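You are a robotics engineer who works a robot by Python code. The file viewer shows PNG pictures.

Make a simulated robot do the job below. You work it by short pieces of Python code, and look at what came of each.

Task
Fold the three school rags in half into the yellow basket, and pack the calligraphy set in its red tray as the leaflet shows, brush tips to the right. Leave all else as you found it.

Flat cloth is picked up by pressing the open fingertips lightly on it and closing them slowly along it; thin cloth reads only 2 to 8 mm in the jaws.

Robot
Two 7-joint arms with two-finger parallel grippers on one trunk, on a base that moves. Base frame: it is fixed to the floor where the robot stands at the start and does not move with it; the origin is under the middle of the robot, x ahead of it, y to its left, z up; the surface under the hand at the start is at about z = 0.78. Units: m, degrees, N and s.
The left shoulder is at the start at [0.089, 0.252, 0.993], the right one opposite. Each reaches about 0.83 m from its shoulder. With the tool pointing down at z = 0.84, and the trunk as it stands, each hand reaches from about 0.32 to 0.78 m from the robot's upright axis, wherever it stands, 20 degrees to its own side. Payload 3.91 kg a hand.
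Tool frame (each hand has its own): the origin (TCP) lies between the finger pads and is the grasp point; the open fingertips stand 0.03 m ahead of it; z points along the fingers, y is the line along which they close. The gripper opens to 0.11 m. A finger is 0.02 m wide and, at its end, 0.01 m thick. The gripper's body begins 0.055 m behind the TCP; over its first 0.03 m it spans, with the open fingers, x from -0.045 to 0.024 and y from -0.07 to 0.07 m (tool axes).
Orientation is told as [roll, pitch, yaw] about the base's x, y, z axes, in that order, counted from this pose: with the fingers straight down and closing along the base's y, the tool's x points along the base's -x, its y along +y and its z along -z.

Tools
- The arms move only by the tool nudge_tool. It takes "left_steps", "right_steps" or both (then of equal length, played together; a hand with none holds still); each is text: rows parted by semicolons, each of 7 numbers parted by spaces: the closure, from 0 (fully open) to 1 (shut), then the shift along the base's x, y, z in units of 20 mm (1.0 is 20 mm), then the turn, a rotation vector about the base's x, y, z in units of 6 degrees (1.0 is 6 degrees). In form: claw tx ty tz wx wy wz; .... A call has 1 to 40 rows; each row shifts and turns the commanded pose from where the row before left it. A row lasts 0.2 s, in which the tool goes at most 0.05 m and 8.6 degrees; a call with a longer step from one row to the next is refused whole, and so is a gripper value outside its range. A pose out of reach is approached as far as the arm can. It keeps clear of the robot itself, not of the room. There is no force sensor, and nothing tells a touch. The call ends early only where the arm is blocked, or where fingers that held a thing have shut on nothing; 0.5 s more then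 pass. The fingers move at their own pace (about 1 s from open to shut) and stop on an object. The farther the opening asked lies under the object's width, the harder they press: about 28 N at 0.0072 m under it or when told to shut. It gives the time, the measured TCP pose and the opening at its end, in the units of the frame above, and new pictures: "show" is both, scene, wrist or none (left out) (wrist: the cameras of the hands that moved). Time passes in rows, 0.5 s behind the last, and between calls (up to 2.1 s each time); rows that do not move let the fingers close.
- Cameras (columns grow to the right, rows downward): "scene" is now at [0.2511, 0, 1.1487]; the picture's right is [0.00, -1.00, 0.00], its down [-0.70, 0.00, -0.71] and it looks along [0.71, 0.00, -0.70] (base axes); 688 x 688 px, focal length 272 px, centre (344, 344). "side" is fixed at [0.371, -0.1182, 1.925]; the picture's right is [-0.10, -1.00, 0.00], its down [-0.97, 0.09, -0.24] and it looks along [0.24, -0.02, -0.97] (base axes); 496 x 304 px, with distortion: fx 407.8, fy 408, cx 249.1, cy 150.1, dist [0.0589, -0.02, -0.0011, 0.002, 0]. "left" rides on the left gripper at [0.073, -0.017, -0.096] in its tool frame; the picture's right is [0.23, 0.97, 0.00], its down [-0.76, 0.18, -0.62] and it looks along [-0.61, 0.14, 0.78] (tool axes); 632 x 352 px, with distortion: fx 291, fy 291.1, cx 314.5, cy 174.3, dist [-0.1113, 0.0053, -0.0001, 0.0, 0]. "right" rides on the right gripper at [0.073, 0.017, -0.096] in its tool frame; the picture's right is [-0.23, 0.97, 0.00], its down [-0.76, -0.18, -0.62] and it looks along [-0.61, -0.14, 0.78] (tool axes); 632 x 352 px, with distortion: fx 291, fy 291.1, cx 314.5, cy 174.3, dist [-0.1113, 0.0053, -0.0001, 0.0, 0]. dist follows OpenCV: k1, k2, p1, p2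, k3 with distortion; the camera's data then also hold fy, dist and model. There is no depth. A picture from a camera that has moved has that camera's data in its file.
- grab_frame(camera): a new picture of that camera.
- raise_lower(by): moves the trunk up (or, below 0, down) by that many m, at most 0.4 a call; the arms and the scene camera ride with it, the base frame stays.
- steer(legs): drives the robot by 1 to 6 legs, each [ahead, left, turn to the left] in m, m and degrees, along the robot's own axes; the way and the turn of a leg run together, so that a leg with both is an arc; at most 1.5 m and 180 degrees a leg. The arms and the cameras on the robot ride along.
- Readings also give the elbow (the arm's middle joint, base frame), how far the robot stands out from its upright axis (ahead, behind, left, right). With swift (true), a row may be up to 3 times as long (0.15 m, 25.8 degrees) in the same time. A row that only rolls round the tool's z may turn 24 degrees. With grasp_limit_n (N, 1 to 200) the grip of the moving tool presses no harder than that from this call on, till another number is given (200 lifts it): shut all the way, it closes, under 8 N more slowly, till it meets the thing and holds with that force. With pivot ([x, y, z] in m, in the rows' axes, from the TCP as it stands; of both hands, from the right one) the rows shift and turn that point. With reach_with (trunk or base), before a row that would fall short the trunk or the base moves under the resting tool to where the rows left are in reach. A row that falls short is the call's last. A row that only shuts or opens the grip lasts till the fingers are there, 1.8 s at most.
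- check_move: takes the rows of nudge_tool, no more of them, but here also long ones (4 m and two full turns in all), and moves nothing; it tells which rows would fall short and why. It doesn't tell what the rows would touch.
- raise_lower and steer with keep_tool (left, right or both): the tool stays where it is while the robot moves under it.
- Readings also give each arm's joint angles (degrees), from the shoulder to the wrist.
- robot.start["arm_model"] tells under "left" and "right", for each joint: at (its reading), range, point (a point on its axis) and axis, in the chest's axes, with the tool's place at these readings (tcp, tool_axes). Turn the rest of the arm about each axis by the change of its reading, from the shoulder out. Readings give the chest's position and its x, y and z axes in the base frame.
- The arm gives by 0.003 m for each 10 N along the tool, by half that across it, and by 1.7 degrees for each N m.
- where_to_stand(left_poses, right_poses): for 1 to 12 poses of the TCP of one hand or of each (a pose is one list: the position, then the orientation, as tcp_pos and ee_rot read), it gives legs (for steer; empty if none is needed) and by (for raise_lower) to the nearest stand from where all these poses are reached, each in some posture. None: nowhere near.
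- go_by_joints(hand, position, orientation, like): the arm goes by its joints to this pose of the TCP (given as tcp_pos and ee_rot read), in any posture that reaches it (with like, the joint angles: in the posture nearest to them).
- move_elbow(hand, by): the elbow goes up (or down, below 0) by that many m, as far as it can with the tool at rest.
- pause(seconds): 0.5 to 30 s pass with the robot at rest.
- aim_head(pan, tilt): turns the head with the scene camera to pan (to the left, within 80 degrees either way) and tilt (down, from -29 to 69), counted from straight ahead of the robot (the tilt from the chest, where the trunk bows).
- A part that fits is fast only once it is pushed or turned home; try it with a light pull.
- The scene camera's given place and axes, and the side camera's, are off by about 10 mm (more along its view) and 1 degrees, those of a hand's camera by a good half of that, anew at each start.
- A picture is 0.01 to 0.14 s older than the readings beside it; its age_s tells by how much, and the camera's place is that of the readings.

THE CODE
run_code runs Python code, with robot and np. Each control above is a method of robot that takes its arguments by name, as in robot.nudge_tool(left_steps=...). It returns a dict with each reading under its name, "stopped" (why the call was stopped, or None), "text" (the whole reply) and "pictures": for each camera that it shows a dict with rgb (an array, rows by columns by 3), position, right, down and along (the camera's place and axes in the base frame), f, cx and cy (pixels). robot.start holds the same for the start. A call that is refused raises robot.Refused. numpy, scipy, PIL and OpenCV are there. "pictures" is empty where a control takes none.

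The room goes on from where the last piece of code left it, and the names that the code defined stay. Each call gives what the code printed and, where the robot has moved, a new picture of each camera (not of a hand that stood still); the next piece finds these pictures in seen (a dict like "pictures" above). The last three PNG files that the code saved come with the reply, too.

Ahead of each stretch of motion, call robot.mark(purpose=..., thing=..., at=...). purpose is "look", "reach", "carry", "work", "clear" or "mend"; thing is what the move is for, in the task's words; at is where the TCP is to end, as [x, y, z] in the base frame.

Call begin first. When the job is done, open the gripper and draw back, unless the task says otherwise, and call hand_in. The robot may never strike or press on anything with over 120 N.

Request:
begin()

```text
The code runs in /workdir/runs/start0.
t: 0.0
left_tcp_pos: [0.3358, 0.1465, 0.9974]
left_ee_rot: [-0.6, -0.4, 0.0]
left_grip_width: 0.1101
left_joint angles: [151.5, 41.0, -75.8, 129.2, -55.5, 99.8, -86.2]
left_elbow: [0.3299, 0.4491, 1.1149]
right_tcp_pos: [0.418, -0.1163, 0.9906]
right_ee_rot: [0.0, 0.3, -0.1]
right_grip_width: 0.1101
right_joint angles: [150.4, 33.6, -83.7, 113.2, -63.0, 99.5, -97.0]
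right_elbow: [0.3551, -0.412, 1.116]
trunk travel left (down, up): [-0.251, 0.263]
robot x, y, heading: [0.0038, 0.0009, -0.3]
stands out: [0.46, 0.32, 0.52, 0.48]
chest position: [0.0732, 0.0001, 1.0045]
chest axes: [[0.8076, 0.0, -0.5897], [0.0, 1.0, 0.0], [0.5897, 0.0, 0.8076]]
head pan, tilt: [0.0, 44.7]
at 0 s; pictures: scene, right, left, side
```

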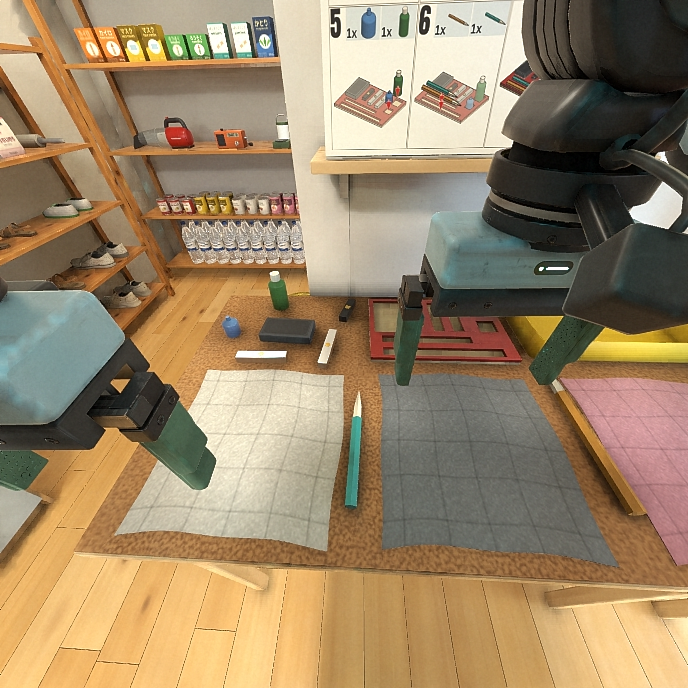

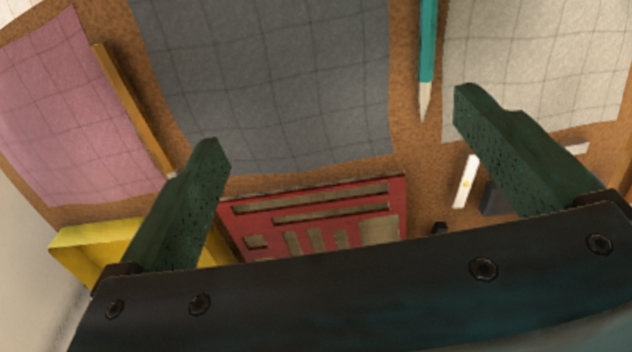

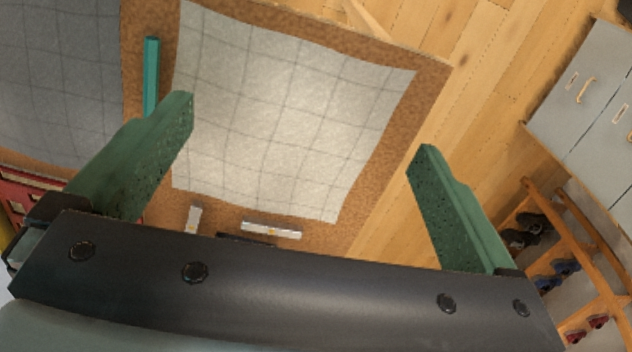

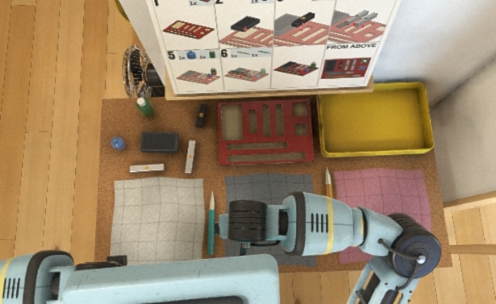

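```python
from PIL import Image
import cv2, os
print(robot.start.keys())
print({k:(v if k!='rgb' else v.shape) for k,v in robot.start['pictures']['scene'].items()})
print({k:(v if k!='rgb' else v.shape) for k,v in robot.start['pictures']['side'].items()})
print({k:(v if k!='rgb' else v.shape) for k,v in robot.start['pictures']['left'].items()})
print(robot.start['arm_model'])
def crop(p,box,s,name):
    im=Image.fromarray(p['rgb'] if isinstance(p,dict) else p).crop(box)
    im=im.resize((int(im.width*s),int(im.height*s)),Image.BICUBIC); im.save(name)
P=robot.start['pictures']
crop(P['side'],(90,0,450,280),4,'a.png')
crop(P['scene'],(310,0,560,180),5,'b.png')
crop(P['scene'],(190,250,560,400),4,'c.png')
```

```text
dict_keys(['stopped', 'text', 't', 'left_tcp_pos', 'left_ee_rot', 'left_grip_width', 'left_joint angles', 'left_elbow', 'right_tcp_pos', 'right_ee_rot', 'right_grip_width', 'right_joint angles', 'right_elbow', 'trunk travel left (down, up)', 'robot x, y, heading', 'stands out', 'chest position', 'chest axes', 'head pan, tilt', 'pictures', 'arm_model'])
{'position': array([0.2511, 0.    , 1.1487]), 'right': array([ 0., -1.,  0.]), 'down': array([-0.7032,  0.    , -0.711 ]), 'along': array([ 0.711 ,  0.    , -0.7032]), 'f': 271.9, 'cx': 344.0, 'cy': 344.0, 'age_s': 0.055, 'rgb': (688, 688, 3)}
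{'position': array([ 0.371 , -0.1182,  1.925 ]), 'right': array([-0.0953, -0.9954,  0.    ]), 'down': array([-0.9667,  0.0925, -0.2387]), 'along': array([ 0.2376, -0.0228, -0.9711]), 'f': 407.8, 'cx': 249.1, 'cy': 150.1, 'fy': 408.0, 'dist': array([ 0.0589, -0.02  , -0.0011,  0.002 ,  0.    ]), 'model': 'radial', 'age_s': 0.053, 'rgb': (304, 496, 3)}
{'position': array([0.2624, 0.1312, 1.0919]), 'right': array([-0.2289,  0.9734, -0.0104]), 'down': array([0.7575, 0.1848, 0.6261]), 'along': array([ 0.6113,  0.1354, -0.7797]), 'f': 291.0, 'cx': 314.5, 'cy': 174.3, 'fy': 291.1, 'dist': array([-1.113e-01,  5.300e-03, -1.000e-04,  0.000e+00,  0.000e+00]), 'model': 'radial', 'age_s': 0.028, 'rgb': (352, 632, 3)}
{'left': {'at': [151.53, 41.03, -75.75, 129.15, -55.48, 99.8, -86.16], 'range': [[-66.0, 170.0], [-23.0, 147.0], [-147.0, 147.0], [2.0, 144.0], [-164.0, 164.0], [-115.0, 115.0], [-172.0, 172.0]], 'point': [[0.02, 0.182, 0.0], [0.02, 0.252, 0.0], [0.0559, 0.3175, 0.0662], [0.1423, 0.4485, 0.241], [0.1366, 0.3535, 0.2797], [0.1032, 0.1484, 0.3018], [0.136, 0.1479, 0.2576]], 'axis': [[0.0, -1.0, 0.0], [-0.8791, 0.0, 0.4767], [-0.3596, -0.6564, -0.6632], [0.9291, -0.1857, -0.32], [0.1597, 0.9815, -0.1059], [0.8014, -0.0662, 0.5944], [-0.5951, 0.01, 0.8036]], 'slides': [False, False, False, False, False, False, False], 'tcp': [0.2163, 0.1465, 0.1491], 'tool_axes': [[-0.8036, -0.0008, -0.5952], [0.0053, 0.9999, -0.0085], [0.5951, -0.01, -0.8036]]}, 'right': {'at': [150.43, 33.65, -83.67, 113.16, -62.98, 99.54, -96.95], 'range': [[-66.0, 170.0], [-23.0, 147.0], [-147.0, 147.0], [2.0, 144.0], [-164.0, 164.0], [-115.0, 115.0], [-172.0, 172.0]], 'point': [[0.02, -0.182, 0.0], [0.02, -0.252, 0.0], [0.061, -0.3073, 0.0723], [0.162, -0.4116, 0.257], [0.1754, -0.3209, 0.3034], [0.1755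, -0.1165, 0.3464], [0.2077, -0.1164, 0.3018]], 'axis': [[0.0, -1.0, 0.0], [0.8697, 0.0, -0.4936], [0.4109, -0.554, 0.724], [-0.8946, -0.0918, 0.4374], [0.0001, 0.9786, 0.2057], [-0.8046, 0.1223, -0.5811], [0.5856, 0.0008, -0.8106]], 'slides': [False, False, False, False, False, False, False], 'tcp': [0.2867, -0.1163, 0.1924], 'tool_axes': [[-0.8106, 0.0012, -0.5856], [0.0005, 1.0, 0.0014], [0.5856, 0.0008, -0.8106]]}}
at 0 s; pictures: a.png, b.png, c.png
```

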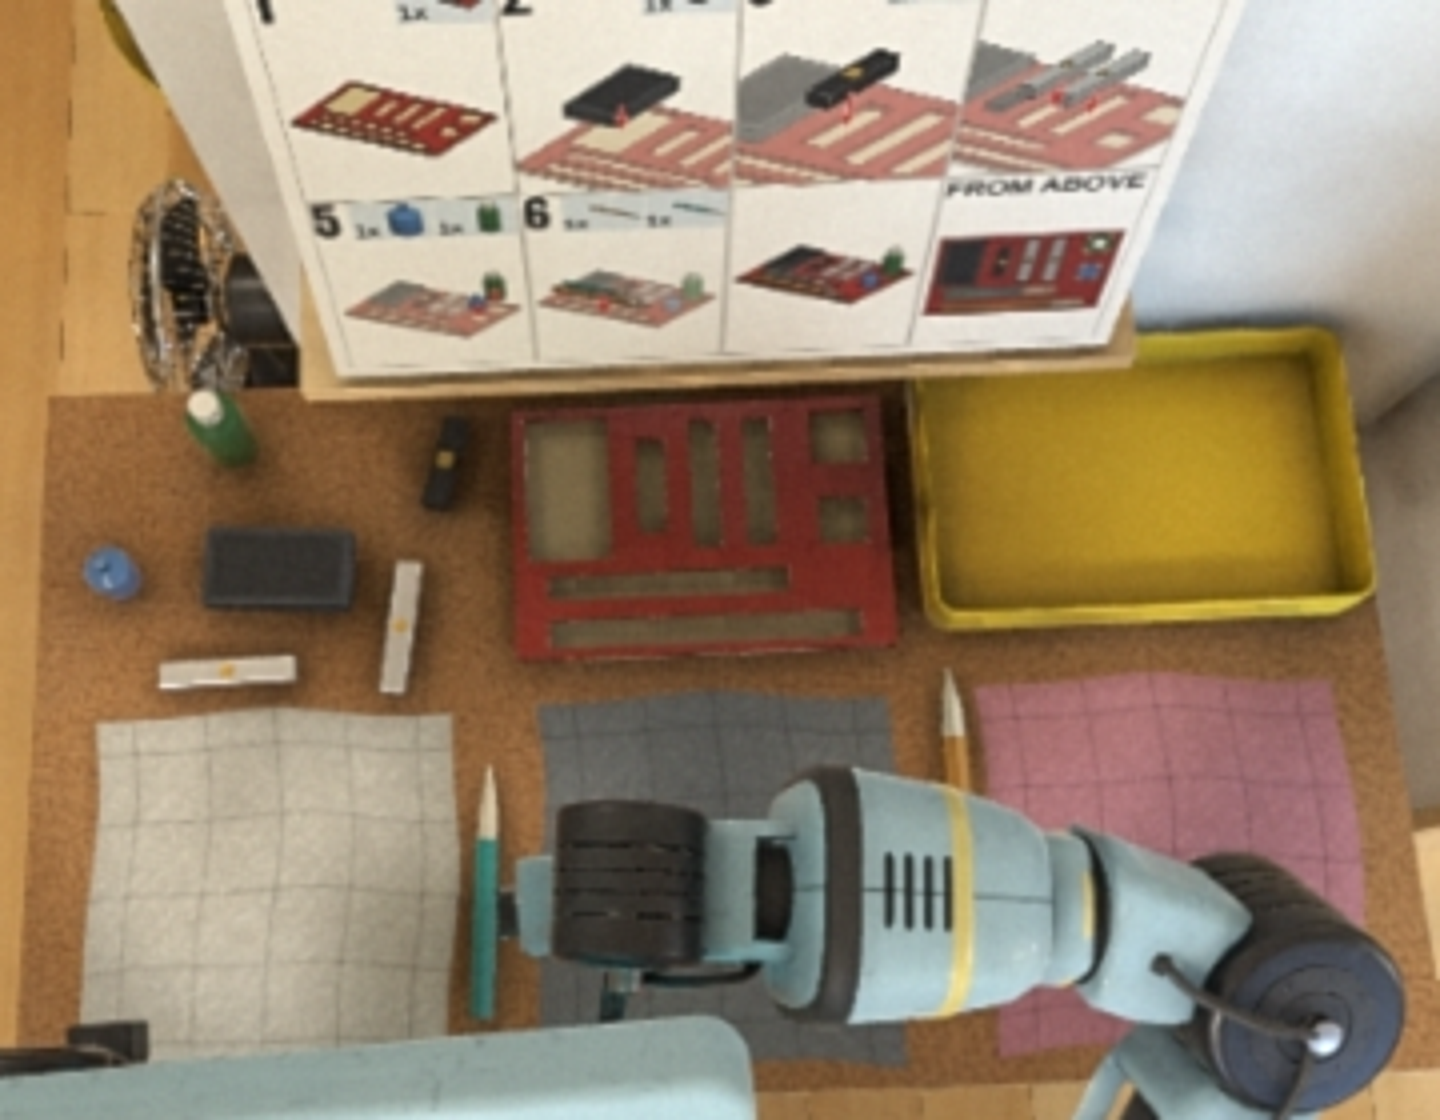

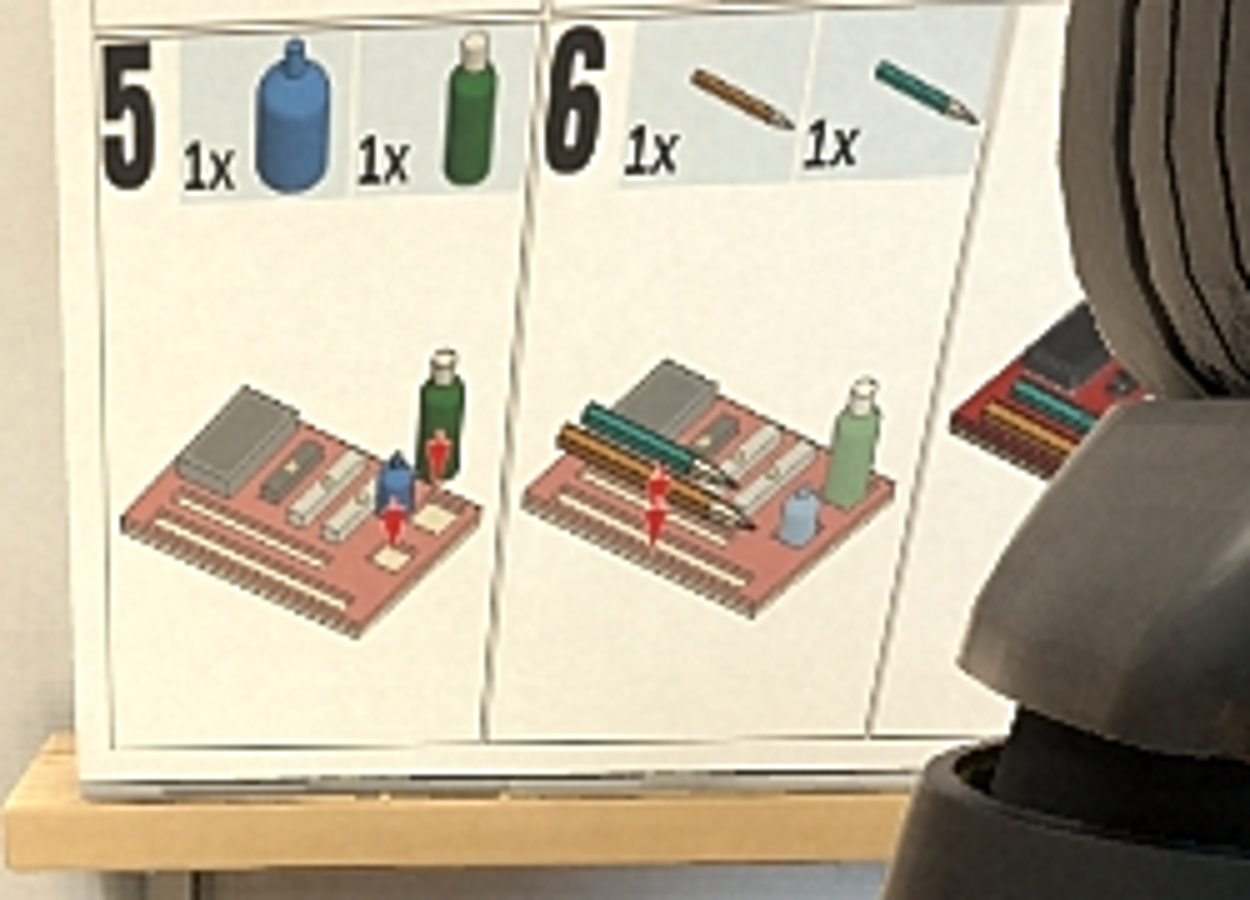

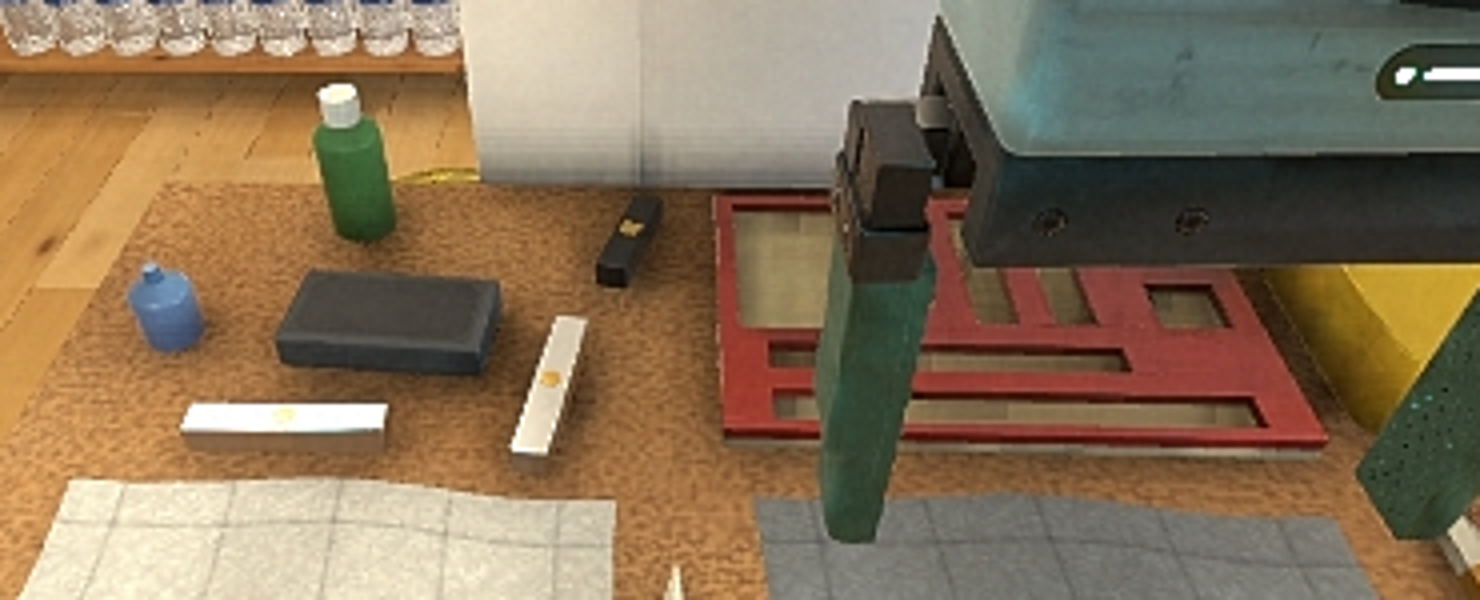

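```python
from scipy.spatial.transform import Rotation as Rot
def camR(p): return np.array([p['right'],p['down'],p['along']])  # rows: cam axes in base
def Kd(p):
    K=np.array([[p['f'],0,p['cx']],[0,p.get('fy',p['f']),p['cy']],[0,0,1.]])
    return K, np.array(p.get('dist',np.zeros(5)),float)
def ray(p,uv):
    K,d=Kd(p); uv=np.array(uv,float).reshape(-1,1,2)
    n=cv2.undistortPointsIter(uv,K,d,None,None,(3,100,1e-9)).reshape(-1,2)
    r=np.c_[n,np.ones(len(n))]@camR(p)
    return r/np.linalg.norm(r,axis=1,keepdims=True)
def back(p,uv,z):
    r=ray(p,uv); t=(np.asarray(z)-p['position'][2])/r[:,2]
    return np.squeeze(p['position']+r*t[:,None])
def proj(p,X):
    X=np.array(X,float).reshape(-1,3); c=(X-p['position'])@camR(p).T
    K,d=Kd(p); x=c[:,0]/c[:,2]; y=c[:,1]/c[:,2]; r2=x*x+y*y
    rad=1+d[0]*r2+d[1]*r2**2+d[4]*r2**3
    xd=x*rad+2*d[2]*x*y+d[3]*(r2+2*x*x); yd=y*rad+d[2]*(r2+2*y*y)+2*d[3]*x*y
    uv=np.c_[K[0,0]*xd+K[0,2],K[1,1]*yd+K[1,2]]
    uv[(c[:,2]<=0.005)|((r2>3.2)&(abs(d[0])>0))]=-1e4
    return np.squeeze(uv)
def ortho(p,x0,x1,y0,y1,z,res=0.001,name=None,grid=0.05):
    xs=np.arange(x1,x0,-res); ys=np.arange(y1,y0,-res)
    YY,XX=np.meshgrid(ys,xs); uv=proj(p,np.c_[XX.ravel(),YY.ravel(),np.full(XX.size,z)]).astype(np.float32)
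    im=cv2.remap(np.ascontiguousarray(p['rgb']),uv[:,0].reshape(XX.shape),uv[:,1].reshape(XX.shape),cv2.INTER_CUBIC)
    if grid:
        o=im.copy()
        for x in np.arange(np.ceil(x0/grid)*grid,x1,grid):
            r=int(round((x1-x)/res)); cv2.line(o,(0,r),(o.shape[1],r),(0,255,255),1)
        for y in np.arange(np.ceil(y0/grid)*grid,y1,grid):
            c=int(round((y1-y)/res)); cv2.line(o,(c,0),(c,o.shape[0]),(0,255,255),1)
        im=cv2.addWeighted(im,0.7,o,0.3,0)
        for x in np.arange(np.ceil(x0/grid)*grid,x1,grid):
            r=int(round((x1-x)/res)); cv2.putText(im,'%.2f'%x,(2,r-2),0,0.4,(255,255,255),1)
        for y in np.arange(np.ceil(y0/grid)*grid,y1,grid):
            c=int(round((y1-y)/res)); cv2.putText(im,'%.2f'%y,(c+2,12),0,0.4,(255,255,255),1)
    if name: Image.fromarray(im).save(name)
    return im
def tri(obs):
    A=np.zeros((3,3)); b=np.zeros(3)
    for p,uv in obs:
        r=ray(p,uv)[0]; M=np.eye(3)-np.outer(r,r); A+=M; b+=M@p['position']
    X=np.linalg.solve(A,b)
    return X,[np.round(proj(p,X)-np.array(uv),1) for p,uv in obs]
np.set_printoptions(precision=4,suppress=True)
P0=robot.start['pictures']
ortho(P0['side'],0.25,0.9,-0.7,0.4,0.78,0.0008,'a.png')
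ortho(P0['scene'],0.25,0.9,-0.7,0.4,0.78,0.0008,'b.png')
ortho(P0['right'],0.25,0.9,-0.7,0.4,0.78,0.0008,'c.png')
```

```text
at 0 s; pictures: a.png, b.png, c.png
```

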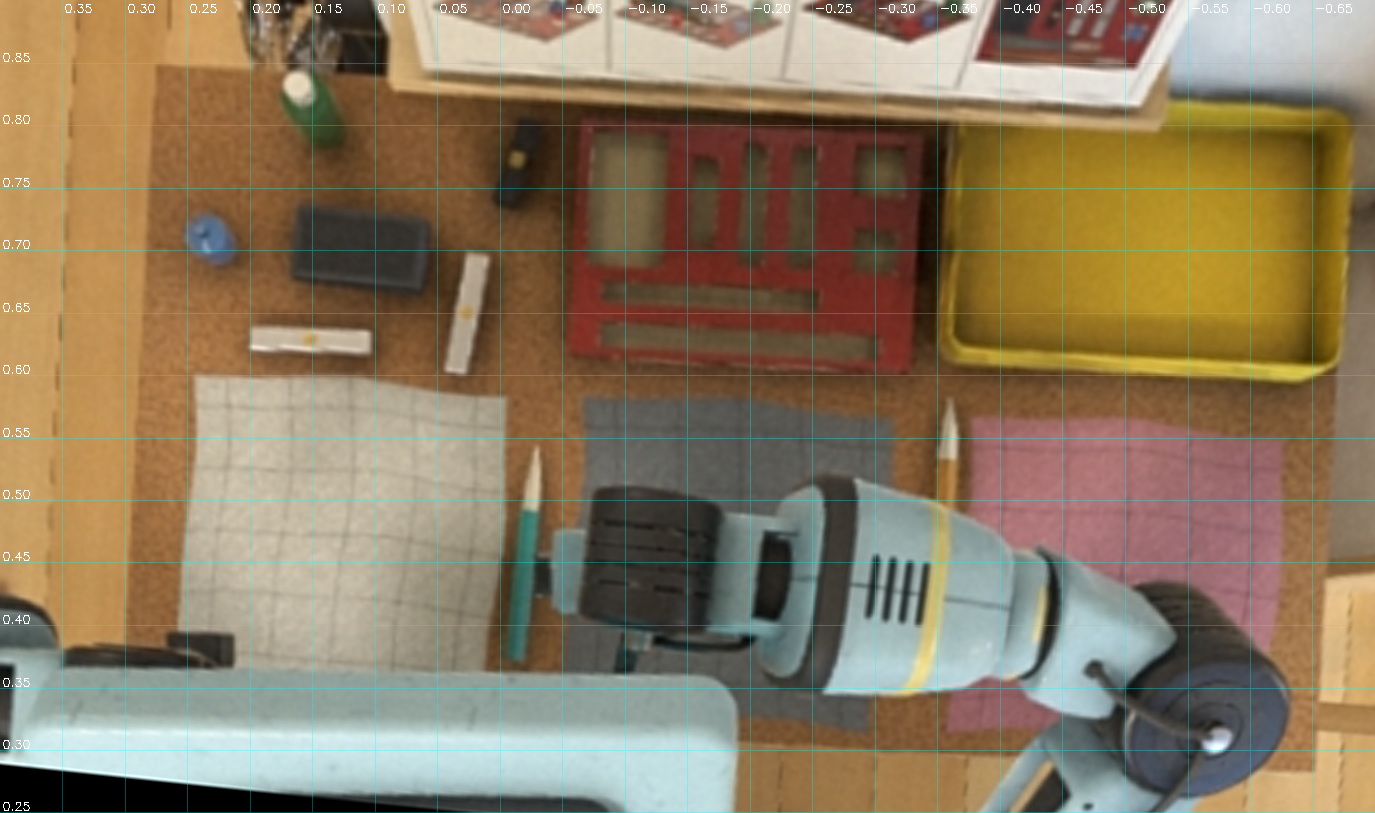

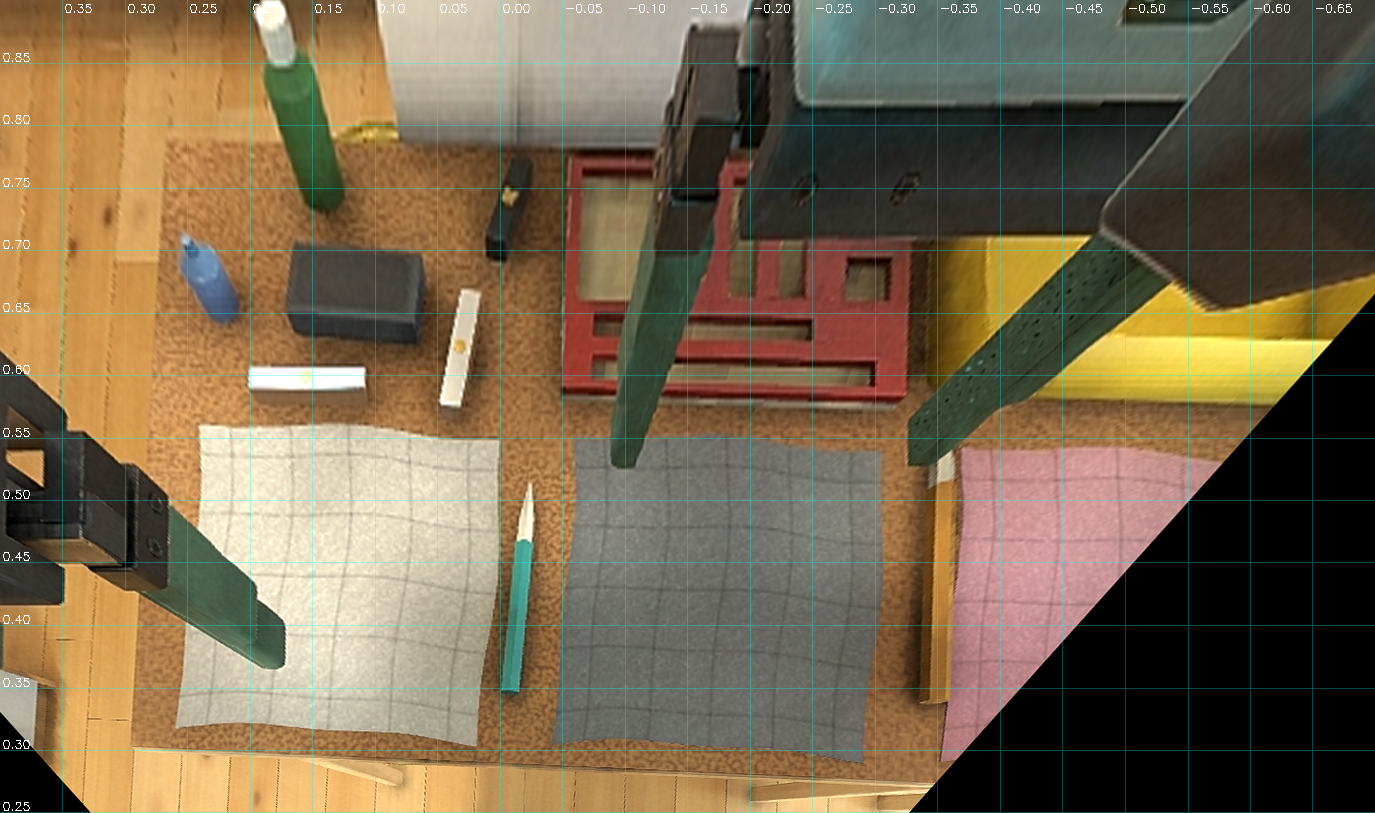

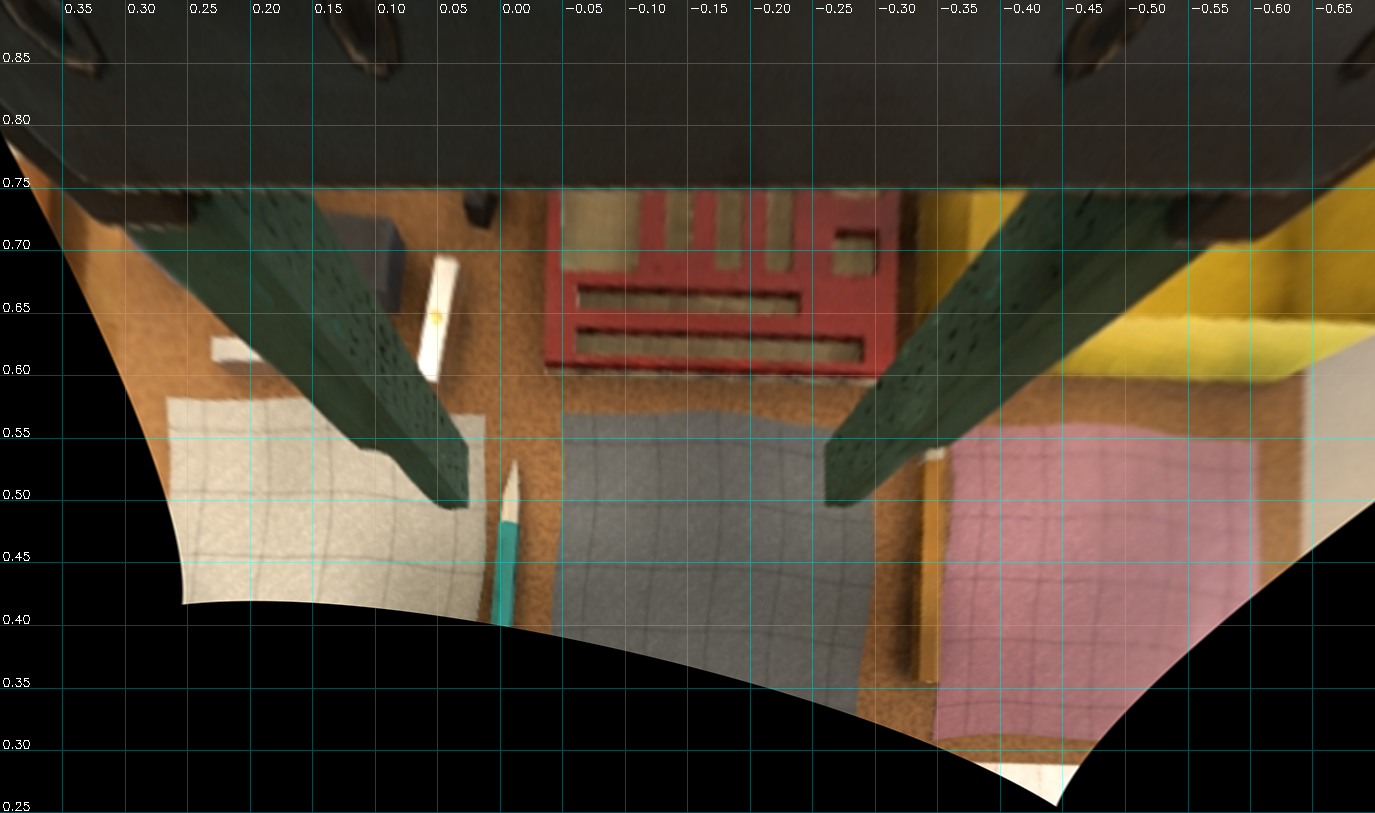

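```python
crop(P0['side'],(0,0,496,304),3,'a.png')
crop(P0['right'],(0,0,632,352),2.4,'b.png')
crop(P0['left'],(0,0,632,352),2.4,'c.png')
print(tri([(P0['scene'],(311,164)),(P0['side'],(165.5,98))]))
import inspect
print([m for m in dir(robot) if not m.startswith('_')])
```

```text
(array([0.7226, 0.0434, 1.0548]), [array([3.6, 0.6]), array([-2.3,  0.2])])
['Refused', 'start']
at 0 s; pictures: a.png, b.png, c.png
```

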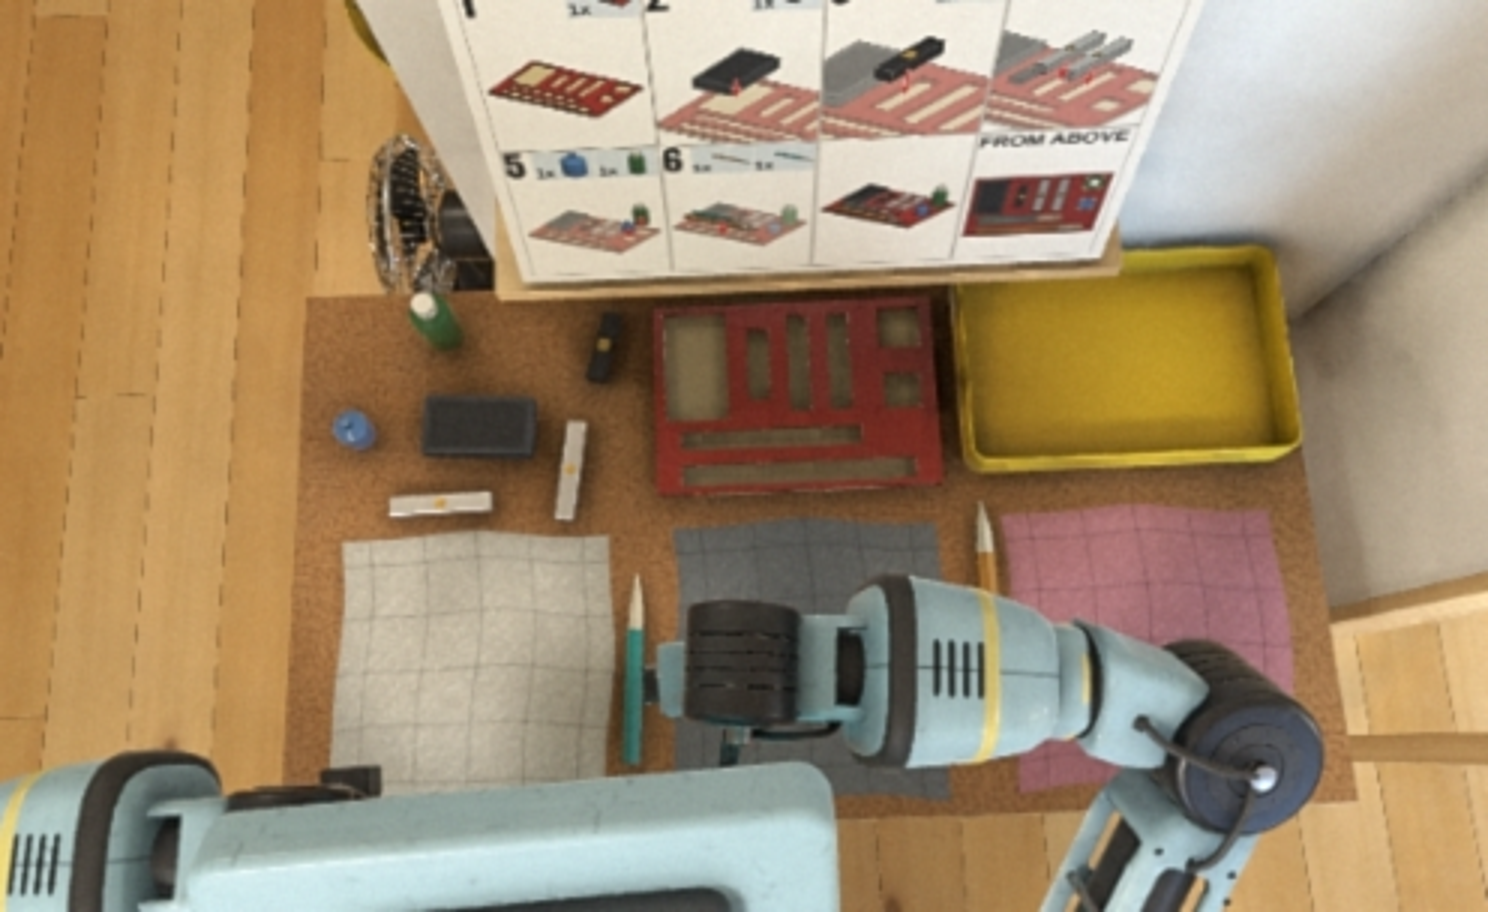

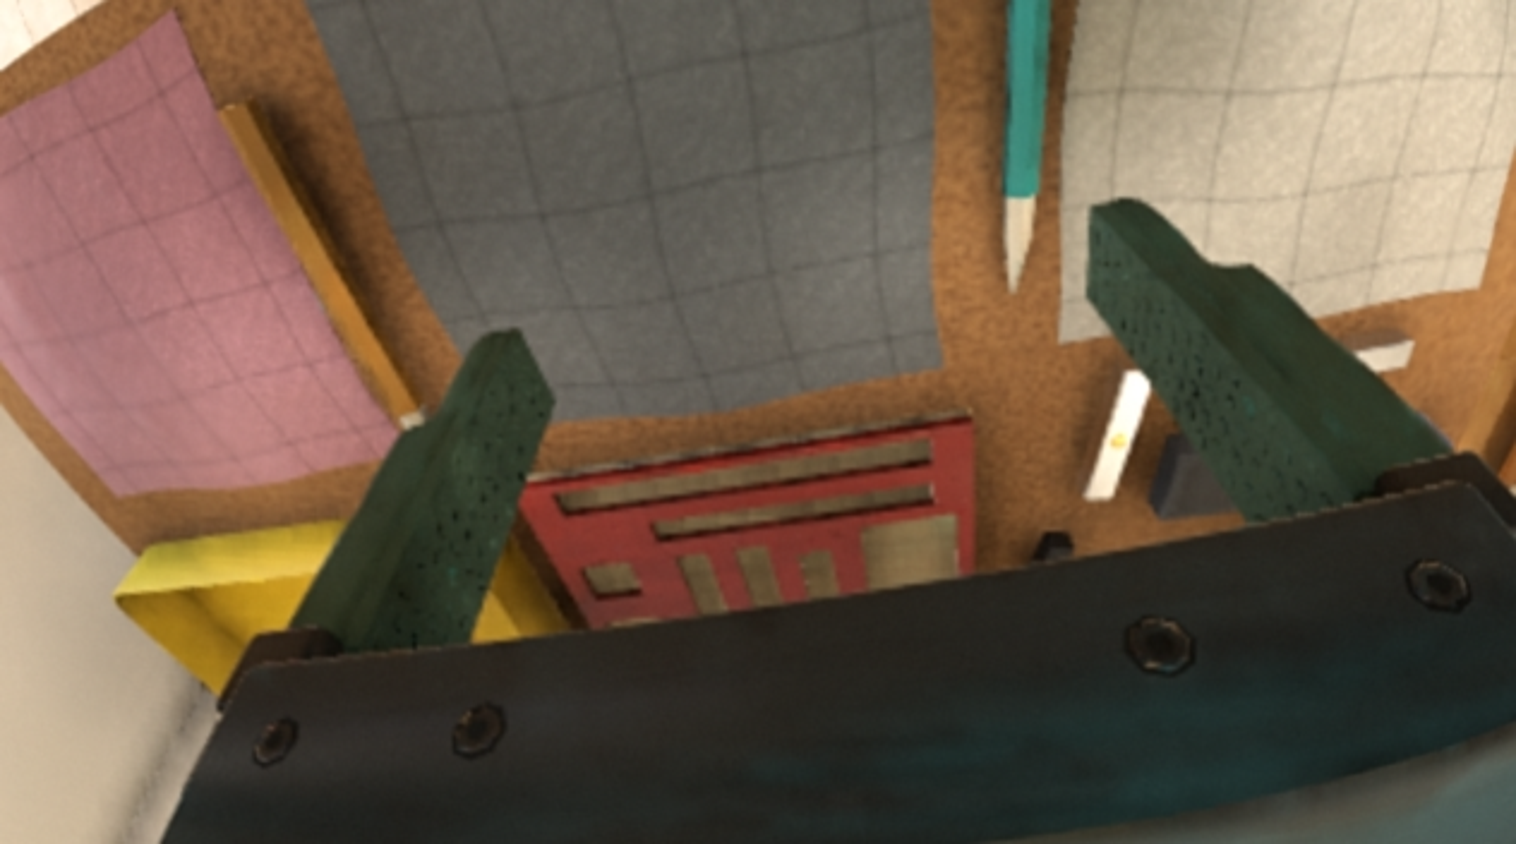

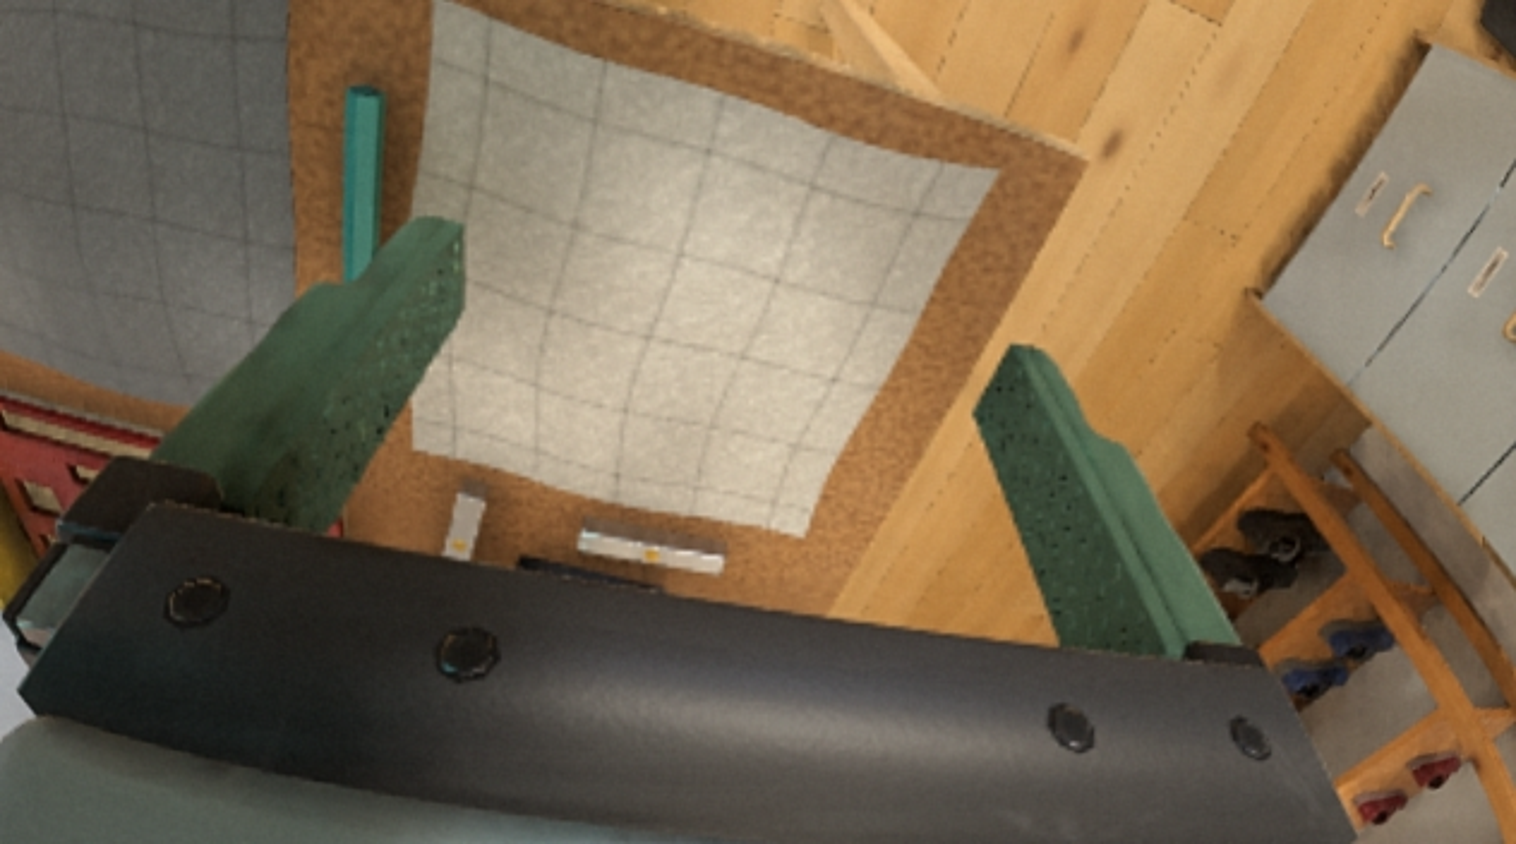

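```python
robot.mark(purpose="look",thing="leaflet and yellow basket",at=[0.418,-0.116,0.991])
r1=robot.aim_head(pan=-35,tilt=12)
S1=r1['pictures']['scene']
print(r1['text'])
crop(S1,(0,0,688,688),2,'a.png')
```

```text
t: 1.4
left_tcp_pos: [0.3358, 0.1465, 0.9974]
left_ee_rot: [-0.6, -0.4, 0.0]
left_grip_width: 0.1101
left_joint angles: [151.5, 41.0, -75.8, 129.2, -55.5, 99.8, -86.2]
left_elbow: [0.3299, 0.4491, 1.1149]
right_tcp_pos: [0.418, -0.1163, 0.9906]
right_ee_rot: [0.0, 0.3, -0.1]
right_grip_width: 0.1101
right_joint angles: [150.4, 33.6, -83.7, 113.2, -63.0, 99.5, -97.0]
right_elbow: [0.3558, -0.4119, 1.1161]
trunk travel left (down, up): [-0.251, 0.263]
robot x, y, heading: [0.0038, 0.0009, -0.3]
stands out: [0.46, 0.32, 0.52, 0.48]
chest position: [0.0732, 0.0001, 1.0045]
chest axes: [[0.8076, 0.0, -0.5897], [0.0, 1.0, 0.0], [0.5897, 0.0, 0.8076]]
head pan, tilt: [-35.1, 11.9]
at 1 s; pictures: scene, side, a.png
```

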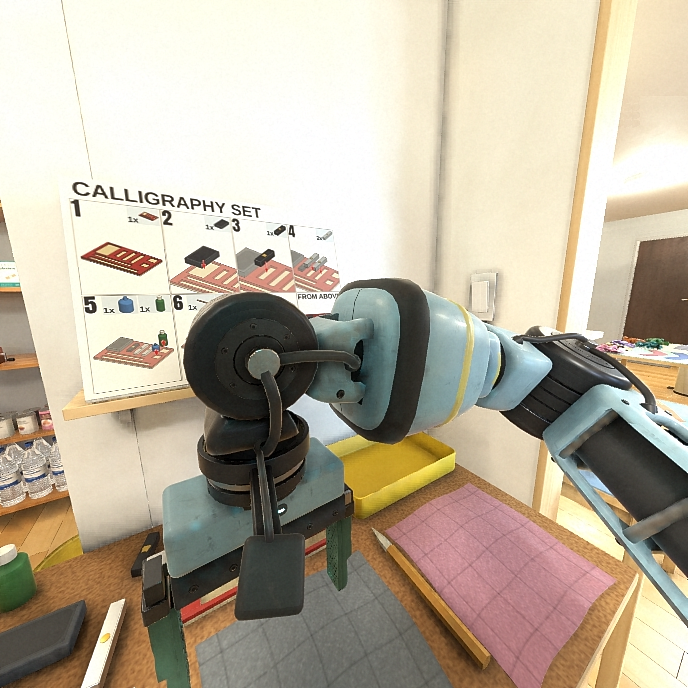

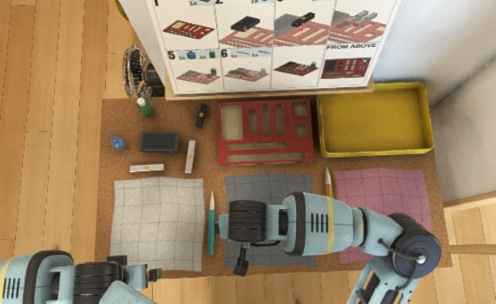

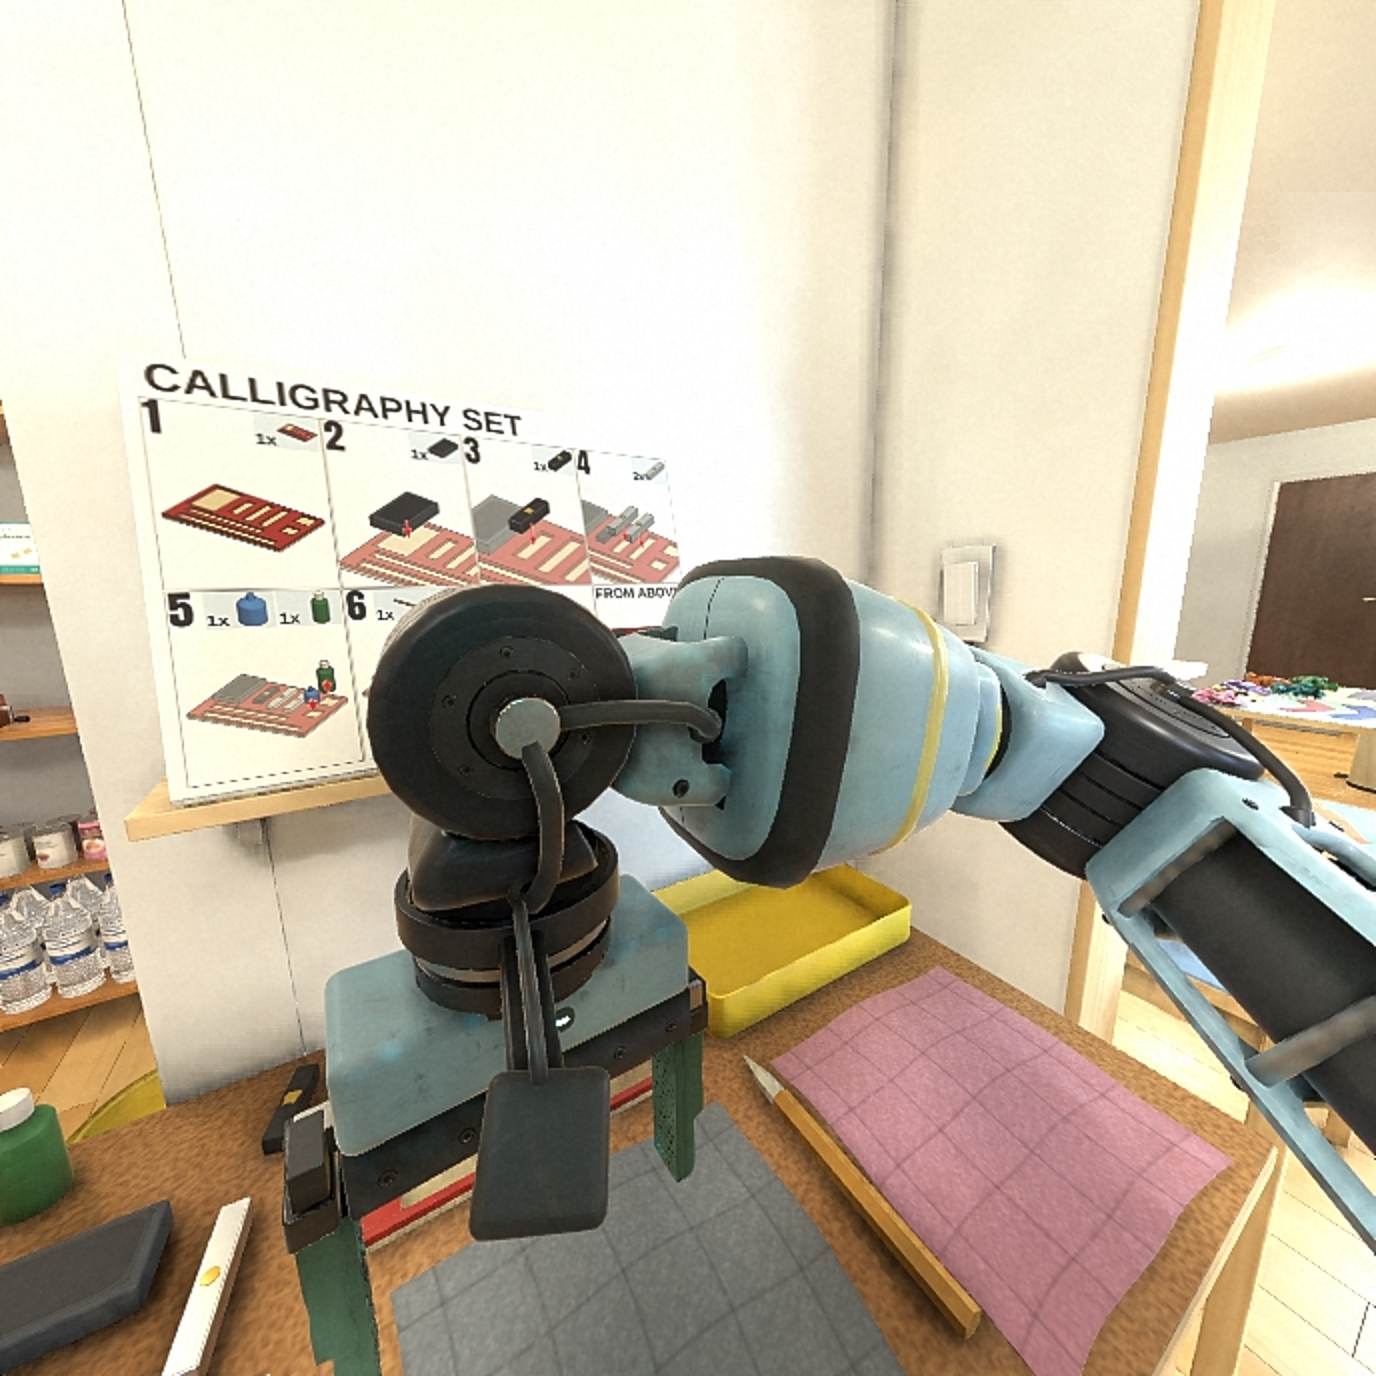

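```python
from scipy.optimize import least_squares
PICS={}  # id -> (cam, pic)
OBS=[]   # (pic id, point name, uv, sigma)
def addpic(i,cam,p): PICS[i]=(cam,p)
for c in ['scene','side','left','right']: addpic(c+'0',c,P0[c])
addpic('scene1','scene',S1)
side1=seen['side']; addpic('side1','side',side1)
def o2px(p,cr): return proj(p,[0.9-cr[1]*0.0008,0.4-cr[0]*0.0008,0.78])
A={'wFL':(195,376),'wFR':(506,397),'gFL':(584,399),'gFR':(893,420),'gNR':(868,732),'pFL':(971,419),'pFR':(1282,438),'pNL':(947,730),'ttip':(536,446),'otip':(949,397),'k1':(311,339),'k2':(466,313),'ink':(517,159),'tFL':(157,65),'tNR':(1315,771)}
B={'wFL':(199,425),'wFR':(499,441),'wNL':(176,727),'wNR':(477,746),'gFL':(575,437),'gFR':(881,451),'gNL':(553,744),'gNR':(863,764),'pFL':(962,448),'pNL':(941,762),'ttip':(530,482),'k1':(306,377),'k2':(460,346),'ink':(510,196),'tFL':(167,141),'tNL':(131,746)}
C={'wFL':(167,398),'wFR':(485,416),'gFL':(563,413),'pFR':(1259,440),'pNL':(934,740),'ttip':(515,459),'k2':(437,317)}
for k,v in A.items(): OBS.append(('side0',k,o2px(P0['side'],v),0.7))
for k,v in B.items(): OBS.append(('scene0',k,o2px(P0['scene'],v),0.7))
for k,v in C.items(): OBS.append(('right0',k,o2px(P0['right'],v),0.7))
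def un(v,s,off=(0,0)): return (np.array(v)+0.5)/s-0.5+np.array(off)
for k,v in {'wNL':(998,170),'wFL':(806,537),'wFR':(413,450),'tNL':(1087,160),'k1':(652,554),'k2':(460,544)}.items(): OBS.append(('left0',k,un(v,2.4),0.7))
for k,v in {'pFL':(771,1060),'pFR':(938,966),'pNR':(1233,1160),'gFR':(719,1102),'gFL':(391,1294),'otip':(745,1056),'k2':(209,1276),'ink':(293,1098),'tNR':(1281,1150)}.items(): OBS.append(('scene1',k,un(v,2),0.7))
crop(side1,(80,160,300,304),6,'a.png')
crop(P0['scene'],(380,260,620,400),6,'b.png')
crop(P0['scene'],(0,380,240,520),6,'c.png')
```

```text
at 1 s; pictures: a.png, b.png, c.png
```

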